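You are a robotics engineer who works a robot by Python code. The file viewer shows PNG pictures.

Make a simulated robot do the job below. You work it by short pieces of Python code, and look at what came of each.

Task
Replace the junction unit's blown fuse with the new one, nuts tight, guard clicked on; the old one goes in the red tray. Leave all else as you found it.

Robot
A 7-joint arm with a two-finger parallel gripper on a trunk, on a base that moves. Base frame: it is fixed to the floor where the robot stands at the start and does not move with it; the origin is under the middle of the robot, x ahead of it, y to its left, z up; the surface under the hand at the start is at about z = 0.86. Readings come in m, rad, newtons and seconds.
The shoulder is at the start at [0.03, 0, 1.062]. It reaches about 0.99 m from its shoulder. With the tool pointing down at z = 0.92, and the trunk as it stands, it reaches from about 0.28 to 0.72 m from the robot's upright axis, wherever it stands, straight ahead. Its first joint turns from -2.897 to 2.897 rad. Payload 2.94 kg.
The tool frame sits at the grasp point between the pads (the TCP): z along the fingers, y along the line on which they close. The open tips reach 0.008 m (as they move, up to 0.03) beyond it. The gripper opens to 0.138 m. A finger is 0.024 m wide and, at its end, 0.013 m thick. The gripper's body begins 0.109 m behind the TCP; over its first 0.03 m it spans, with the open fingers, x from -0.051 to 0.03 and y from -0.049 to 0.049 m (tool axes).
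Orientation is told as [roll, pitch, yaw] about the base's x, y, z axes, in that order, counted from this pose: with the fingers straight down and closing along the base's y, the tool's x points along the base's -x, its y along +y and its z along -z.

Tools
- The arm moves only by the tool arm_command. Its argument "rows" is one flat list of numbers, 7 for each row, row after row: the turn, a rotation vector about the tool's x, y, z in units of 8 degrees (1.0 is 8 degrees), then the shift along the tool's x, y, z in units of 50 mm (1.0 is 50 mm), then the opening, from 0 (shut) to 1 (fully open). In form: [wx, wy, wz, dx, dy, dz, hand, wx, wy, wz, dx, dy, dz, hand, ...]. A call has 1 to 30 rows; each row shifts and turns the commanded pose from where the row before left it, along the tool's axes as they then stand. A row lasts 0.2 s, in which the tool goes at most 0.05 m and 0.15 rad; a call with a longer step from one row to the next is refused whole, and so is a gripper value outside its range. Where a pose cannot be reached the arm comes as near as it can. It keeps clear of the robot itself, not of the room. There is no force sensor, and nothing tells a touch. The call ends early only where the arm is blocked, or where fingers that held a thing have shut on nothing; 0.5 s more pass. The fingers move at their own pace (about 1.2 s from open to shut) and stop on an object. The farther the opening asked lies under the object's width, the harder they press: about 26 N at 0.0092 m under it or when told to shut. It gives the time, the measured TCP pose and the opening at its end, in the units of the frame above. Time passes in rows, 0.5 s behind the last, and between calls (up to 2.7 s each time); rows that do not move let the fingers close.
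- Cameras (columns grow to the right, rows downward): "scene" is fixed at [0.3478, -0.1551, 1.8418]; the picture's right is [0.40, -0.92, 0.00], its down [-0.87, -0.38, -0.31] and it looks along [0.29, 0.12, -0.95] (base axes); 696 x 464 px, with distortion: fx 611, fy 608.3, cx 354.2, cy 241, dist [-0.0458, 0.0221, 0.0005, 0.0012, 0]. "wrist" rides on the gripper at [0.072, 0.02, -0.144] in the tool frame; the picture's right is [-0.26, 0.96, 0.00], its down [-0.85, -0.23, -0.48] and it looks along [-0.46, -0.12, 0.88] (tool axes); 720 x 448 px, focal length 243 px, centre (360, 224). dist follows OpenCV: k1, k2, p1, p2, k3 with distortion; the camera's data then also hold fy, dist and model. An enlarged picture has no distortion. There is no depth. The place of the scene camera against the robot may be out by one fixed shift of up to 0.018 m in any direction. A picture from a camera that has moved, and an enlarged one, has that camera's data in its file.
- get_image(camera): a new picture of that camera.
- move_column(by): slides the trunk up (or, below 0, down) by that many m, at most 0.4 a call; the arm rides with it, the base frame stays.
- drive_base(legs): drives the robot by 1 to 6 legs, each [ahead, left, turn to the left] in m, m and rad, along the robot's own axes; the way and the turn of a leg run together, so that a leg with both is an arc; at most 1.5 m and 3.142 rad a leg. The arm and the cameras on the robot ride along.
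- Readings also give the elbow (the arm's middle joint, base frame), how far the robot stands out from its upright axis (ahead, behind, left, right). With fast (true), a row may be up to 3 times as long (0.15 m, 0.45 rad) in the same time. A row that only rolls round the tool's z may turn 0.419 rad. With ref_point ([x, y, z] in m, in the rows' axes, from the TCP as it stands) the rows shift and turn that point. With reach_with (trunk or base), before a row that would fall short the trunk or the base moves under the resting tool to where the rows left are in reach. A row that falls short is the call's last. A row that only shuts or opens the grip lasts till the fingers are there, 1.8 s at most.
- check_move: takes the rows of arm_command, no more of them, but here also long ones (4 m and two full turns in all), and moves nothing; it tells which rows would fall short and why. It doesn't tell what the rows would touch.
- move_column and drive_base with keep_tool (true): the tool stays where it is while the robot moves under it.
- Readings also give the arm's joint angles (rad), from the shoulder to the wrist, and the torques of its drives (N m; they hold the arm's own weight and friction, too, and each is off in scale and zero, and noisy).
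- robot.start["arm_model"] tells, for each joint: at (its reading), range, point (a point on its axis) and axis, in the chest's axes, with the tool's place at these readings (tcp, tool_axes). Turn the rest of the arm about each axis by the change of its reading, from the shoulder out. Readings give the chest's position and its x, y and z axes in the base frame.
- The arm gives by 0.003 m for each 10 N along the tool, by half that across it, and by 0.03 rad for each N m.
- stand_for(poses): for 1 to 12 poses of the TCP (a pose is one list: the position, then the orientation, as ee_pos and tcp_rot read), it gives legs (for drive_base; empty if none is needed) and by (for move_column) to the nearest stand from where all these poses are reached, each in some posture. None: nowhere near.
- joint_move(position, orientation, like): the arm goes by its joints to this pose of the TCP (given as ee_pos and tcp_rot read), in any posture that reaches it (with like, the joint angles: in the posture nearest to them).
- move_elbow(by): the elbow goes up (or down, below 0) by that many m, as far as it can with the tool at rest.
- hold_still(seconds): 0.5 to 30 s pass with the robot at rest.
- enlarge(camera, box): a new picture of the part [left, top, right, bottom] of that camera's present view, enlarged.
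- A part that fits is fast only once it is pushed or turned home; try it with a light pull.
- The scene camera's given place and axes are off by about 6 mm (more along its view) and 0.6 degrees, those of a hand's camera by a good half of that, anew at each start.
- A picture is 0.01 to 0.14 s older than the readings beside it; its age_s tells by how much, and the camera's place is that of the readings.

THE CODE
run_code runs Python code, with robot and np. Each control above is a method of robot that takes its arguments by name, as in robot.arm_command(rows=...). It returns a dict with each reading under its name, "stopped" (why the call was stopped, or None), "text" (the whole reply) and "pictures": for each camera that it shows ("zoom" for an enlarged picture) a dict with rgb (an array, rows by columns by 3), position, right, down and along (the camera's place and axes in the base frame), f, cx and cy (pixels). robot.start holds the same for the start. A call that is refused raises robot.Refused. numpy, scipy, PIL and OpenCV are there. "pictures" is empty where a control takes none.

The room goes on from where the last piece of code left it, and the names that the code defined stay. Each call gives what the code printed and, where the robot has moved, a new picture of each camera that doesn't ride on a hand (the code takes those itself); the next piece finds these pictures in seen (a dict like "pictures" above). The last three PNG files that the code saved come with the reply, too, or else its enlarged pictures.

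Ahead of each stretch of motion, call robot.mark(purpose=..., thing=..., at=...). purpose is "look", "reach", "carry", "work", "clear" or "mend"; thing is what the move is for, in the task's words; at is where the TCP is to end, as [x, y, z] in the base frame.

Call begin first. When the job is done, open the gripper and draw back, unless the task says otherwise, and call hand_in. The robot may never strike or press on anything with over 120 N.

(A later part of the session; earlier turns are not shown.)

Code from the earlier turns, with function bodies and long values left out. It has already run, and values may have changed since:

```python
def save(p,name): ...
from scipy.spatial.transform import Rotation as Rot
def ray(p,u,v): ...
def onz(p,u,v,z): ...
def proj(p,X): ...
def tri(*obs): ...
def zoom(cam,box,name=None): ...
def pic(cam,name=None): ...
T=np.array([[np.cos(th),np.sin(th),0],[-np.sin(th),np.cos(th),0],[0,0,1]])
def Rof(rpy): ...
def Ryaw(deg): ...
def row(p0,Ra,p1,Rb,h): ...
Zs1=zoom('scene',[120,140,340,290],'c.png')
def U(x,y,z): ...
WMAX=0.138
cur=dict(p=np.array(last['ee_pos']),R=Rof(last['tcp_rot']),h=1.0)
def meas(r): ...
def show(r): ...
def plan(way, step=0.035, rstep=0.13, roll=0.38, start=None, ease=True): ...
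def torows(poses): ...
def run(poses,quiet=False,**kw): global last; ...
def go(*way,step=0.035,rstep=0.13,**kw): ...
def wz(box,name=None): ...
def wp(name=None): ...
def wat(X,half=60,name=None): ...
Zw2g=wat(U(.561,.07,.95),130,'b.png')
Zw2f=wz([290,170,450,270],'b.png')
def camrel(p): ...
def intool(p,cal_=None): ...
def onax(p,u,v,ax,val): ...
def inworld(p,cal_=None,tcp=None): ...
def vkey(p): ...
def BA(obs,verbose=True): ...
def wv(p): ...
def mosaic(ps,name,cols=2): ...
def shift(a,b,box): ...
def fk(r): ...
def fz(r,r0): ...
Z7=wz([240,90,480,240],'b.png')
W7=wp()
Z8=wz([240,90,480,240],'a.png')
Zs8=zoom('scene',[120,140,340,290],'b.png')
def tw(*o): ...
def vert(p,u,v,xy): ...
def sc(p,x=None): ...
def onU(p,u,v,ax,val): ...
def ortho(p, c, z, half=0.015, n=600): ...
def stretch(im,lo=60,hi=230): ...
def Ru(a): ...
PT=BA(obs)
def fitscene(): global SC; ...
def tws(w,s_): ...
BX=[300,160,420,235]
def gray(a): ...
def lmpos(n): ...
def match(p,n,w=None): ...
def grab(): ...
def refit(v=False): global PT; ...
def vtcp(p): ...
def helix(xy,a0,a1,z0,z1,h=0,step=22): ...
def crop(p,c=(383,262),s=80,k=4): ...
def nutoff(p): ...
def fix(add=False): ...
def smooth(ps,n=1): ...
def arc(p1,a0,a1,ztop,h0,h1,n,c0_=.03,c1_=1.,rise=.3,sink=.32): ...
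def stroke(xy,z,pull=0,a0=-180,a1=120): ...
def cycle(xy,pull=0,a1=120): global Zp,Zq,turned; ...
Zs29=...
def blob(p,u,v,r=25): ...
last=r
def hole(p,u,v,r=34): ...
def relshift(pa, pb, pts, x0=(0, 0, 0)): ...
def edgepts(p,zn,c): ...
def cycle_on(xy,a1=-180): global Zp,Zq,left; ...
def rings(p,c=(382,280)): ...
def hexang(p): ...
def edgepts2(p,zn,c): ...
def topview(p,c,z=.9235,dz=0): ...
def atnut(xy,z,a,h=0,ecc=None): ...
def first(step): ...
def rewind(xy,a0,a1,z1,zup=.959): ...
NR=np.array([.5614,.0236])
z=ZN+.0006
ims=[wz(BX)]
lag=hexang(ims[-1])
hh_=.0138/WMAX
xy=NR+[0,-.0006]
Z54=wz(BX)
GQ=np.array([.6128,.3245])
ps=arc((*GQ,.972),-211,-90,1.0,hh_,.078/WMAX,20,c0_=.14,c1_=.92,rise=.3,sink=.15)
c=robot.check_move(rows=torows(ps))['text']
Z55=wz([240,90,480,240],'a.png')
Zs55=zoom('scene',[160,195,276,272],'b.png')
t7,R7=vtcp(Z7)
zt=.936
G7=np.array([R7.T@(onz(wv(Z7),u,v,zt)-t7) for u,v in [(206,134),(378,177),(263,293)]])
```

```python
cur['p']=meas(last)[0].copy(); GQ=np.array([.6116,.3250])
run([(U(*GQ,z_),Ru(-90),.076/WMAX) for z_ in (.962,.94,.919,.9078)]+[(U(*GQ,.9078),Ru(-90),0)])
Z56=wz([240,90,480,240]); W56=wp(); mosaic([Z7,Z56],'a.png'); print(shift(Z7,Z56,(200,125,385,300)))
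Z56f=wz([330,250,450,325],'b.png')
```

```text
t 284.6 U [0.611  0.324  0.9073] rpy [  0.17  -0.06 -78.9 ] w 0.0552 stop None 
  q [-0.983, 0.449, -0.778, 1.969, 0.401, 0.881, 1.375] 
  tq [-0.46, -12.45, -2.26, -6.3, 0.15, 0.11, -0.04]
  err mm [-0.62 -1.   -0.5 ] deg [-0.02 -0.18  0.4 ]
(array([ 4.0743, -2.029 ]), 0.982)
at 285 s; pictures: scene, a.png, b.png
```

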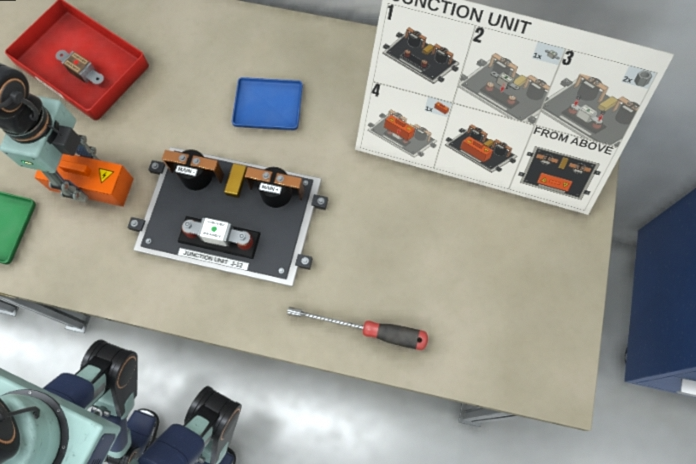

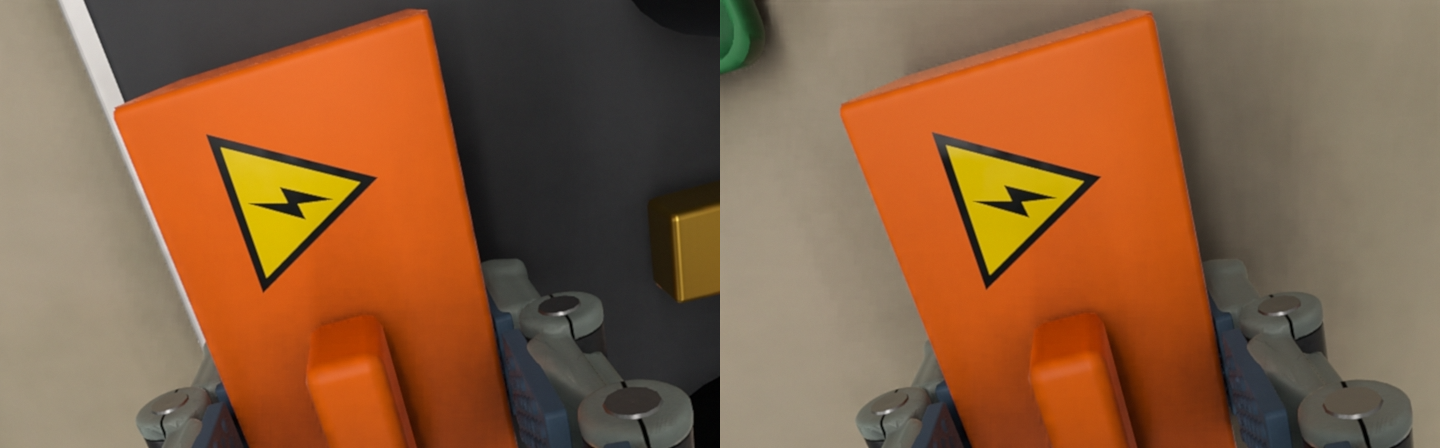

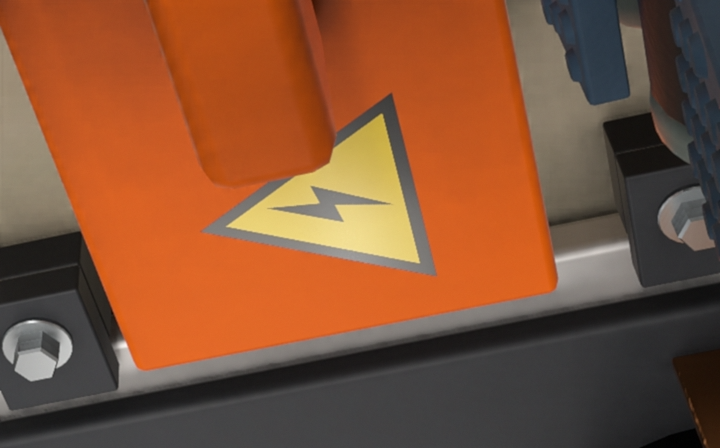

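```python
GS=np.array([.5615,.0696])
robot.mark(purpose='carry',thing='guard',at=list(U(*GS,.921)))
ps=arc((*GS,.965),-90,-90.3,1.0,0,0,17,c0_=.2,c1_=.8,rise=.34,sink=.2)+[(U(*GS,z_),Ru(-90.3),0) for z_ in (.953,.943,.938)]
# flowing descent: replace the tail by an even sink
tail=[.995,.983,.968,.954,.944,.938]; ps=ps[:14]+[(U(*(T@ps[min(14+i,16)][0])[:2],z_),Ru(-90.3),0) for i,z_ in enumerate(tail)]
for p in ps: print(T@p[0],end=' ')
c=robot.check_move(rows=torows(ps))['text']; print(c)
```

```text
[0.6116 0.325  0.9151] [0.6116 0.325  0.9333] [0.6116 0.3249 0.9565] [0.6105 0.3192 0.9792] [0.6077 0.3054 0.9954] [0.6037 0.2849 1.    ] [0.5988 0.2595 1.    ] [0.5931 0.2308 1.    ] [0.5871 0.2002 1.    ] [0.5811 0.1696 1.    ] [0.5754 0.1403 1.    ] [0.5702 0.1142 1.    ] [0.566  0.0927 1.    ] [0.563  0.0774 0.9987] [0.5616 0.07   0.995 ] [0.5615 0.0696 0.983 ] [0.5615 0.0696 0.968 ] [0.5615 0.0696 0.954 ] [0.5615 0.0696 0.944 ] [0.5615 0.0696 0.938 ] every row is in reach
at 285 s; pictures: scene
```

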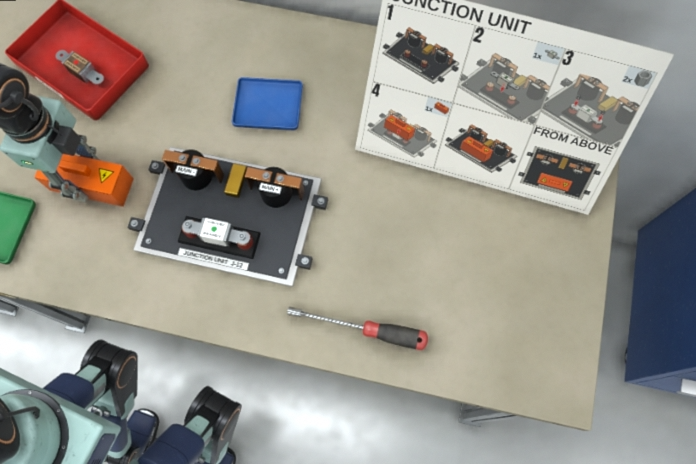

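```python
run(ps); rB=last
t,R=fix(True); print(T@(t-cur['p'])*1e3)
Z57=wz([240,90,480,240]); W57=wp(); Z57f=wz([330,250,450,325]); mosaic([Z8,Z57],'a.png'); print(shift(Z7,Z57,(200,125,385,300)),shift(W7,W57,(355,262,420,305)),shift(Z56f,Z57f,(200,90,450,290)))
Zs57=zoom('scene',[120,140,340,290]); mosaic([Zs8,Zs57],'b.png')
```

```text
t 289.1 U [0.5622 0.0689 0.9363] rpy [  0.06  -0.06 -78.9 ] w 0.055 stop None 
  q [-0.483, 0.396, -0.906, 1.97, 0.38, 0.951, 0.771] 
  tq [-0.83, -11.81, -2.36, -6.61, 0.13, -0.09, 0.0]
  err mm [ 0.67 -0.68 -1.7 ] deg [-0.05 -0.07  0.7 ]
vision ['mainM', 'mainP', 'cFL'] 1.0 [0.5623 0.0691 0.937 ] [-0.04 -0.07  0.64]
[ 0.7747 -0.486  -0.974 ]
(array([ 4.0274, -2.0229]), 0.985) (array([-0.9366, -1.4084]), 0.994) (array([ 0.2393, -0.394 ]), 0.97)
at 289 s; pictures: scene, a.png, b.png
```

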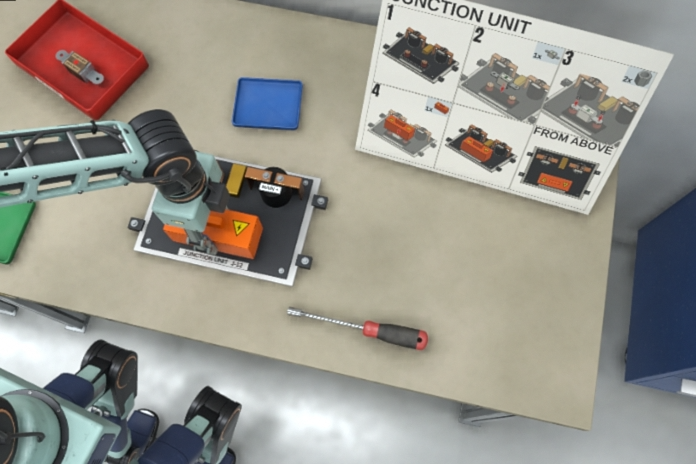

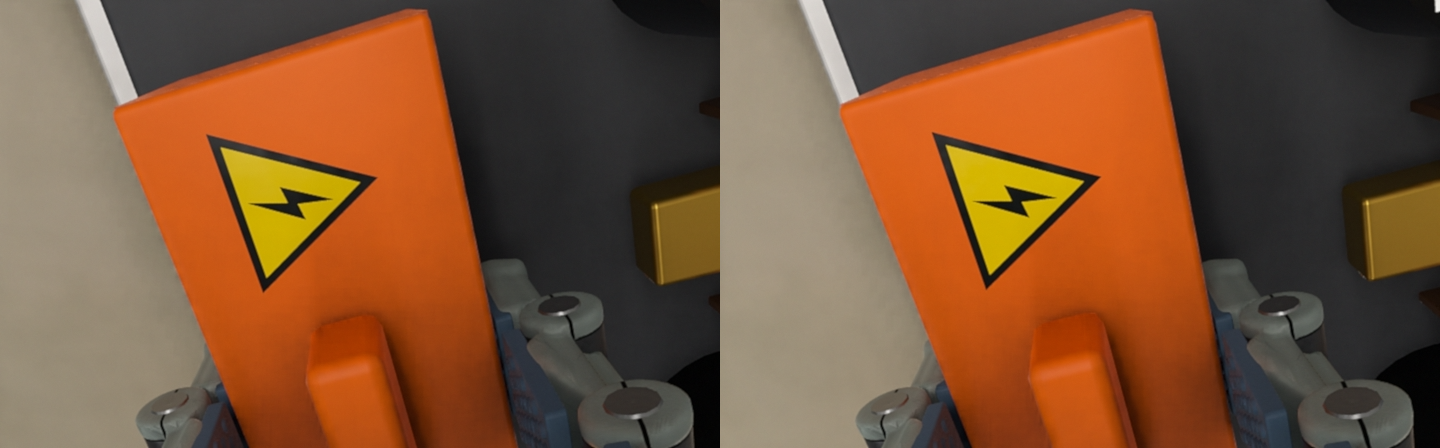

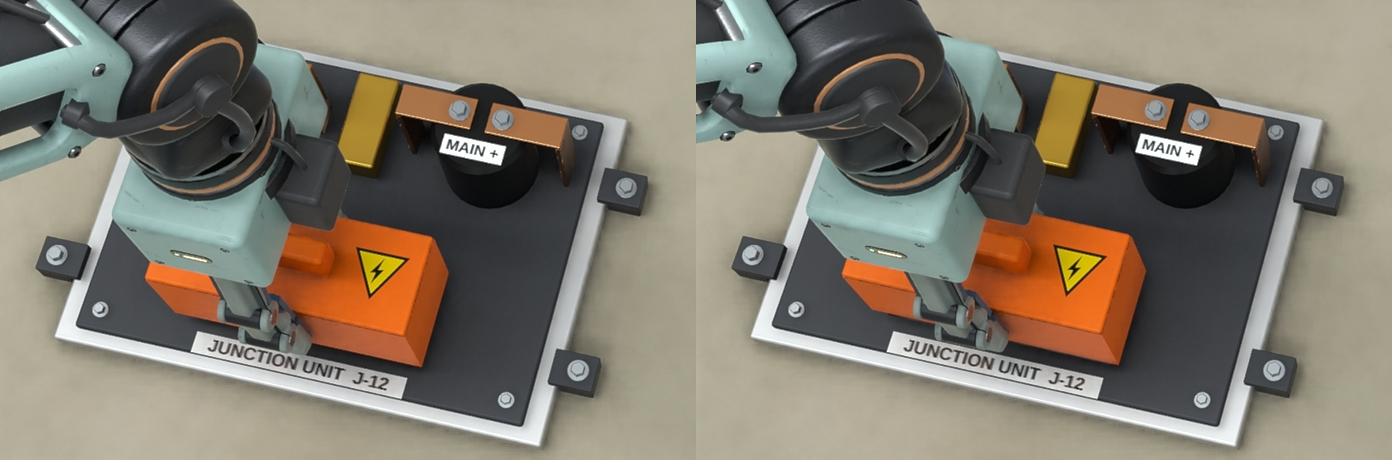

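```python
gobs=[(Z57,212,132),(Z57,266,290),(Z57,381,177),(Z57f,437.2,275.6),(Z57f,392.2,92.6),(Z57f,201.2,230.6)]
for dz in (.014,.015,.016):
    Q=np.array([T@onz(wv(p),u,v,t[2]+dz) for p,u,v in gobs]); c_=Q.mean(0)
    A=(Q[0]+Q[1]+2*Q[2])/4; B=(Q[3]+Q[4]+2*Q[5])/4
    print(dz,'centre',c_,'rel tcp',(c_-T@t)*1e3,'yaw',np.degrees(np.arctan2(*(A-B)[1::-1]))-90,'len',np.linalg.norm(A-B))
Q=np.array([T@onz(wv(p),u,v,.936) for p,u,v in [(Zw2g,280,39),(Zw2g,309,124),(Zw2g,369,62),(Zw2f,446,266),(Zw2f,420,163),(Zw2f,330,240)]]); A=(Q[0]+Q[1]+2*Q[2])/4; B=(Q[3]+Q[4]+2*Q[5])/4
print('as found',Q.mean(0),np.degrees(np.arctan2(*(A-B)[1::-1]))-90,np.linalg.norm(A-B))
Pq=np.array([T@onz(sc(Zs29),u,v,.881) for u,v in [(158,125),(108,280),(603,222),(560,381)]]); print(Pq,Pq.mean(0))
```

```text
0.014 centre [0.5624 0.0694 0.951 ] rel tcp [ 0.149   0.2475 14.    ] yaw -0.11565186354978607 len 0.09344298238323202
0.015 centre [0.5625 0.0699 0.952 ] rel tcp [ 0.2677  0.8146 15.    ] yaw -0.1156518635497008 len 0.09272358108334275
0.016 centre [0.5627 0.0705 0.953 ] rel tcp [ 0.3864  1.3818 16.    ] yaw -0.11565186354967238 len 0.09200417978345349
as found [0.5616 0.0699 0.936 ] 0.040633168792382435 0.0935250915791698
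[[0.5853 0.1359 0.881 ]
 [0.5378 0.1356 0.881 ]
 [0.585  0.0043 0.881 ]
 [0.5372 0.0037 0.881 ]] [0.5613 0.0699 0.881 ]
at 289 s; pictures: none, as the robot has not moved
```

```python
cur['p']=t.copy(); GS=(T@t)[:2]+[-.0009,.0005]; RG=Ru(-90.15)
run([(U(*GS,z_),RG,0) for z_ in (.9355,.932,.928,.9245,.9215)])
t,R=fix(); print(T@(t-cur['p'])*1e3,fz(last,rB))
def gcheck(name):
    Zh=wz([240,90,480,240]); Zf=wz([330,250,450,325]); Zc=zoom('scene',[120,140,340,290],name)
    print('in hand',shift(Z57,Zh,(200,125,385,300)),shift(Z57f,Zf,(200,90,450,290)),'against as found',shift(Zs1,Zc,(352,250,420,312))); return Zc
Zs58=gcheck('a.png')
```

```text
t 290.3 U [0.5614 0.0703 0.9221] rpy [  0.17  -0.06 -78.9 ] w 0.055 stop None 
  q [-0.485, 0.428, -0.911, 1.993, 0.422, 0.918, 0.737] 
  tq [-1.32, -11.36, -2.37, -6.72, 0.03, 0.21, 0.11]
  err mm [0.04 0.67 0.6 ] deg [-0.02 -0.18  0.55]
vision ['mainM', 'mainP', 'cFL'] 0.8 [0.5611 0.0699 0.922 ] [-0.03 -0.18  0.47]
[-0.2363  0.2566  0.535 ] [ 0.2407  0.3241 -0.6238]
in hand (array([-0.0241, -0.046 ]), 1.0) (array([ 0.0658, -0.0341]), 1.0) against as found (array([-1.3829, -0.4263]), 0.972)
at 290 s; pictures: scene, a.png
```

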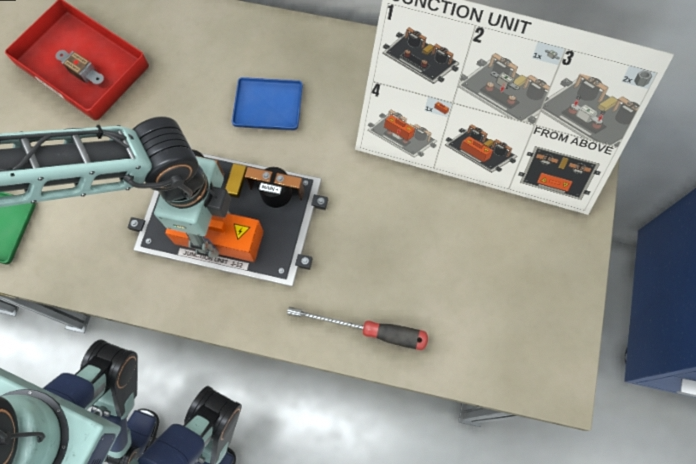

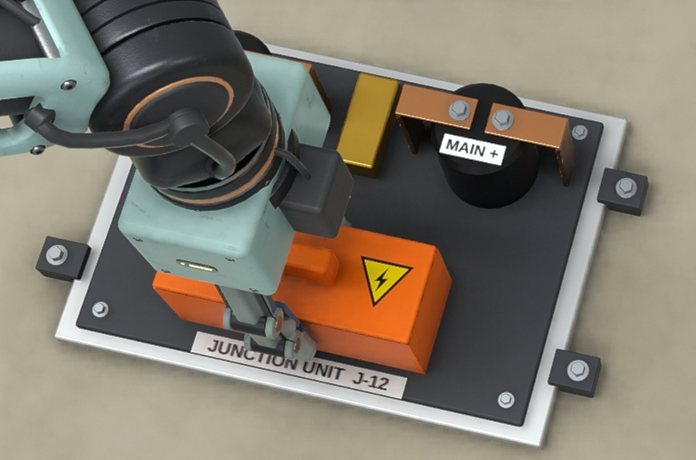

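```python
robot.mark(purpose='work',thing='guard',at=list(U(*GS,.921))); rB=last
GS=GS+[.0002,-.0003]
run([(U(*GS,z_),RG,0) for z_ in (.9195,.9175,.9155,.914)])
t,R=fix(); print(T@(t-cur['p'])*1e3,fz(last,rB)); Zs59=gcheck('a.png')
```

```text
t 291.3 U [0.562  0.0692 0.9222] rpy [  0.17  -0.17 -78.9 ] w 0.055 stop None 
  q [-0.476, 0.435, -0.906, 1.991, 0.429, 0.916, 0.731] 
  tq [0.01, -7.31, -0.84, -2.25, 0.16, -0.96, -0.08]
  err mm [ 0.44 -0.16  8.2 ] deg [-0.14 -0.2   0.55]
vision ['mainM', 'mainP', 'cFL'] 2.7 [0.5613 0.0695 0.9209] [-0.13 -0.16  0.46]
[-0.2619  0.1595  6.8943] [ -0.015   -1.9605 -15.149 ]
in hand (array([-0.0198,  0.1249]), 1.0) (array([ 0.1665, -0.0477]), 1.0) against as found (array([-0.0471,  0.2306]), 0.974)
at 291 s; pictures: scene, a.png
```

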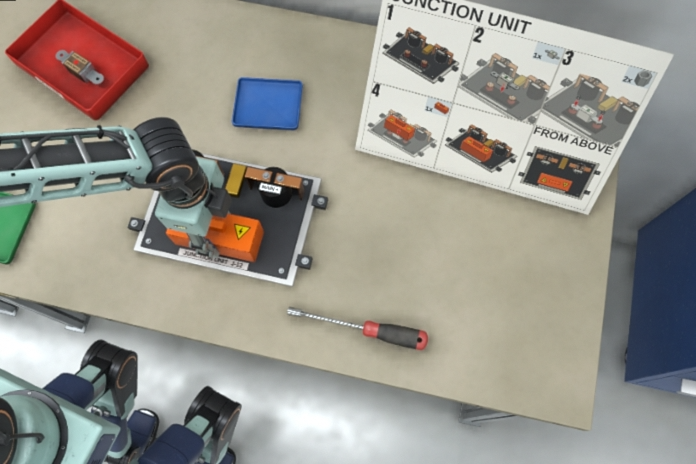

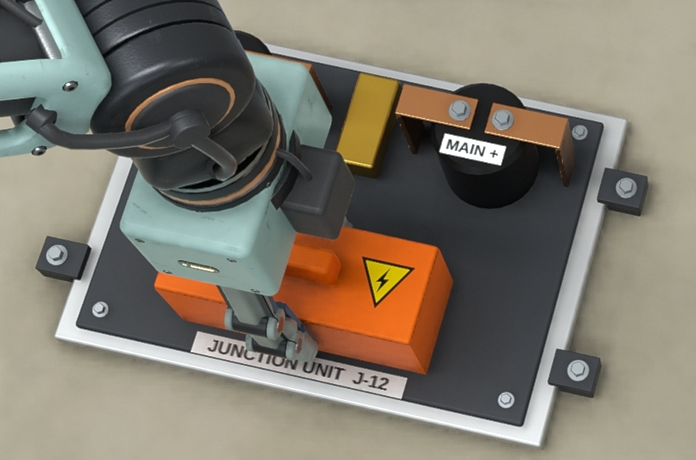

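```python
run([(U(*GS,z_),RG,0) for z_ in (.918,.921,.9227)])
t,R=fix(); print(T@(t-cur['p'])*1e3,fz(last,rB)); Zs60=gcheck('a.png')
```

```text
t 292.2 U [0.562  0.0692 0.9222] rpy [  0.17  -0.17 -78.9 ] w 0.0546 stop None 
  q [-0.482, 0.428, -0.908, 1.995, 0.424, 0.915, 0.735] 
  tq [-0.07, -14.29, -3.9, -9.09, 0.08, -0.5, -0.15]
  err mm [ 0.44 -0.16 -0.5 ] deg [-0.14 -0.2   0.55]
vision ['mainM', 'mainP', 'cFL'] 2.7 [0.5613 0.0695 0.9209] [-0.12 -0.16  0.46]
[-0.2516  0.159  -1.7902] [-0.0591 -2.0133  8.5683]
in hand (array([-0.0664,  0.075 ]), 1.0) (array([ 0.1156, -0.0489]), 1.0) against as found (array([-0.0091,  0.1992]), 0.975)
at 292 s; pictures: scene, a.png
```

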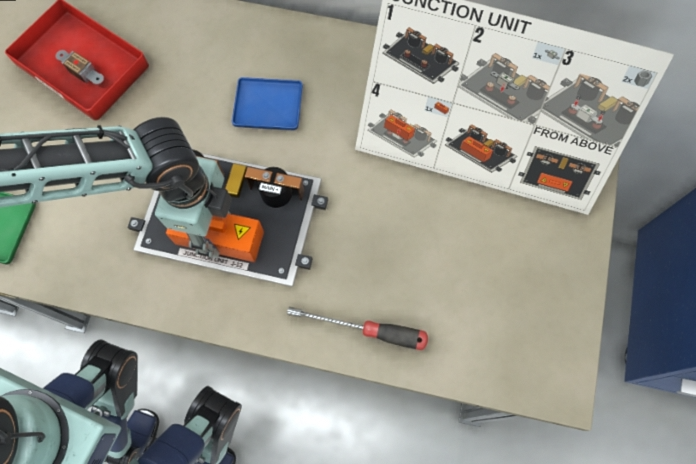

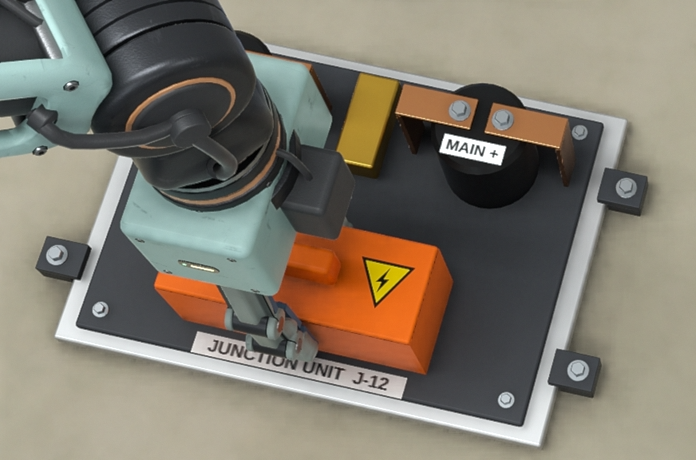

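```python
END=U(.50,.19,1.08)
robot.mark(purpose='clear',thing='guard',at=list(END))
h=.078/WMAX
ps=[(U(*GS,.921),RG,0),(U(*GS,.921),RG,h)]+[(U(*GS,z_),RG,h) for z_ in (.932,.955,.985)]+[(U(.558,.076,1.015),RG,h),(U(.546,.10,1.043),RG,.7),(U(.528,.135,1.064),RG,.85),(U(.51,.17,1.076),RG,1),(END,RG,1)]
run(ps)
Zs61=zoom('scene',[120,140,340,290]); print(shift(Zs1,Zs61,(352,250,420,312)),shift(Zs1,Zs61,(200,340,400,400)))
mosaic([Zs1,Zs61],'a.png'); wp('b.png'); zoom('scene',[0,0,320,140],'c.png')
```

```text
t 295.1 U [0.4983 0.1901 1.0799] rpy [ -0.11  -0.06 -79.13] w 0.1382 stop None 
  q [-0.892, -0.227, -0.78, 2.023, -0.168, 1.286, 1.557] 
  tq [-0.62, -3.15, 1.59, -7.99, 0.07, 0.1, 0.03]
  err mm [-1.74  0.1  -0.1 ] deg [-0.08  0.1   0.32]
(array([-0.0667,  0.2229]), 0.989) (array([-0.0165,  0.0448]), 0.998)
at 295 s; pictures: scene, a.png, b.png, c.png
```

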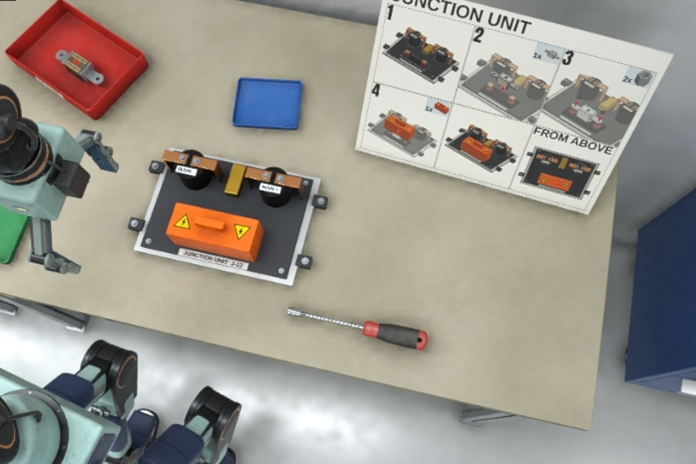

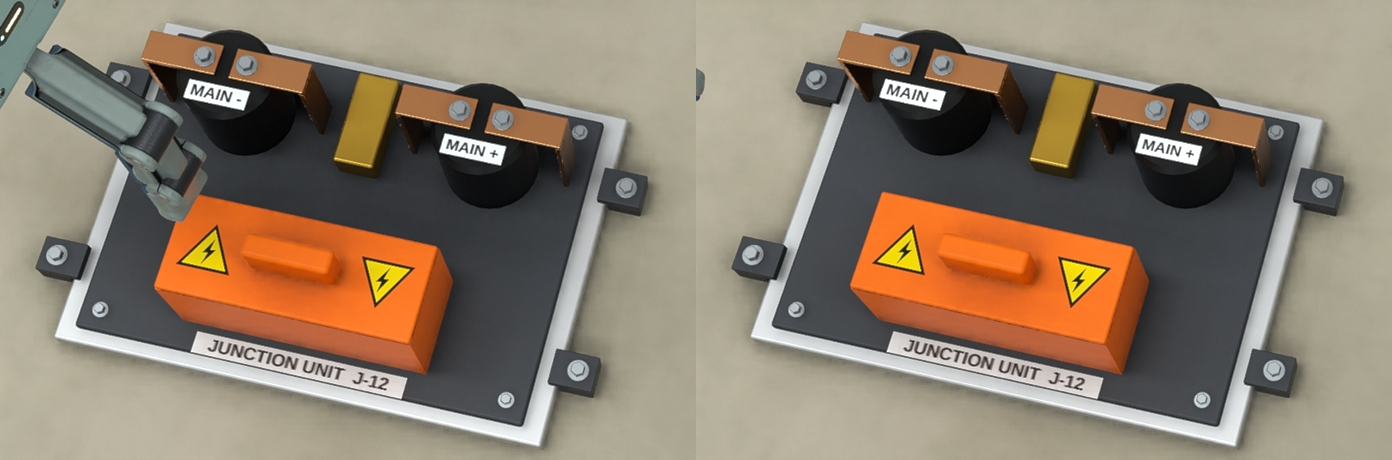

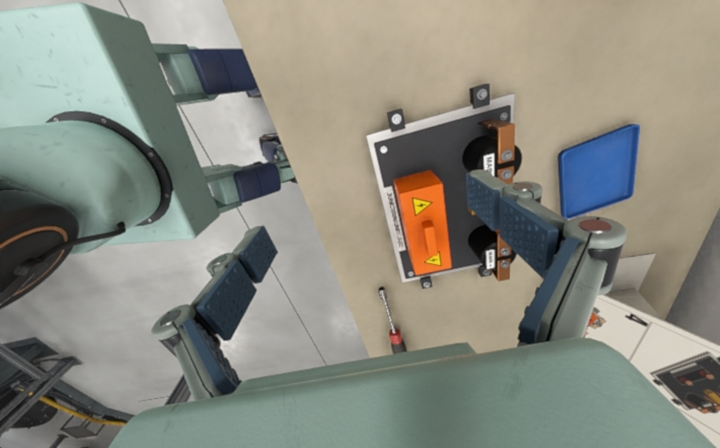

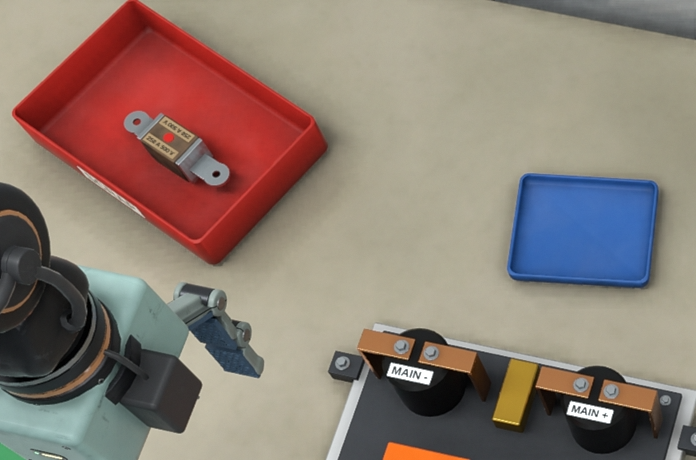

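Request:
hand_in()

```text
Handed in.
```

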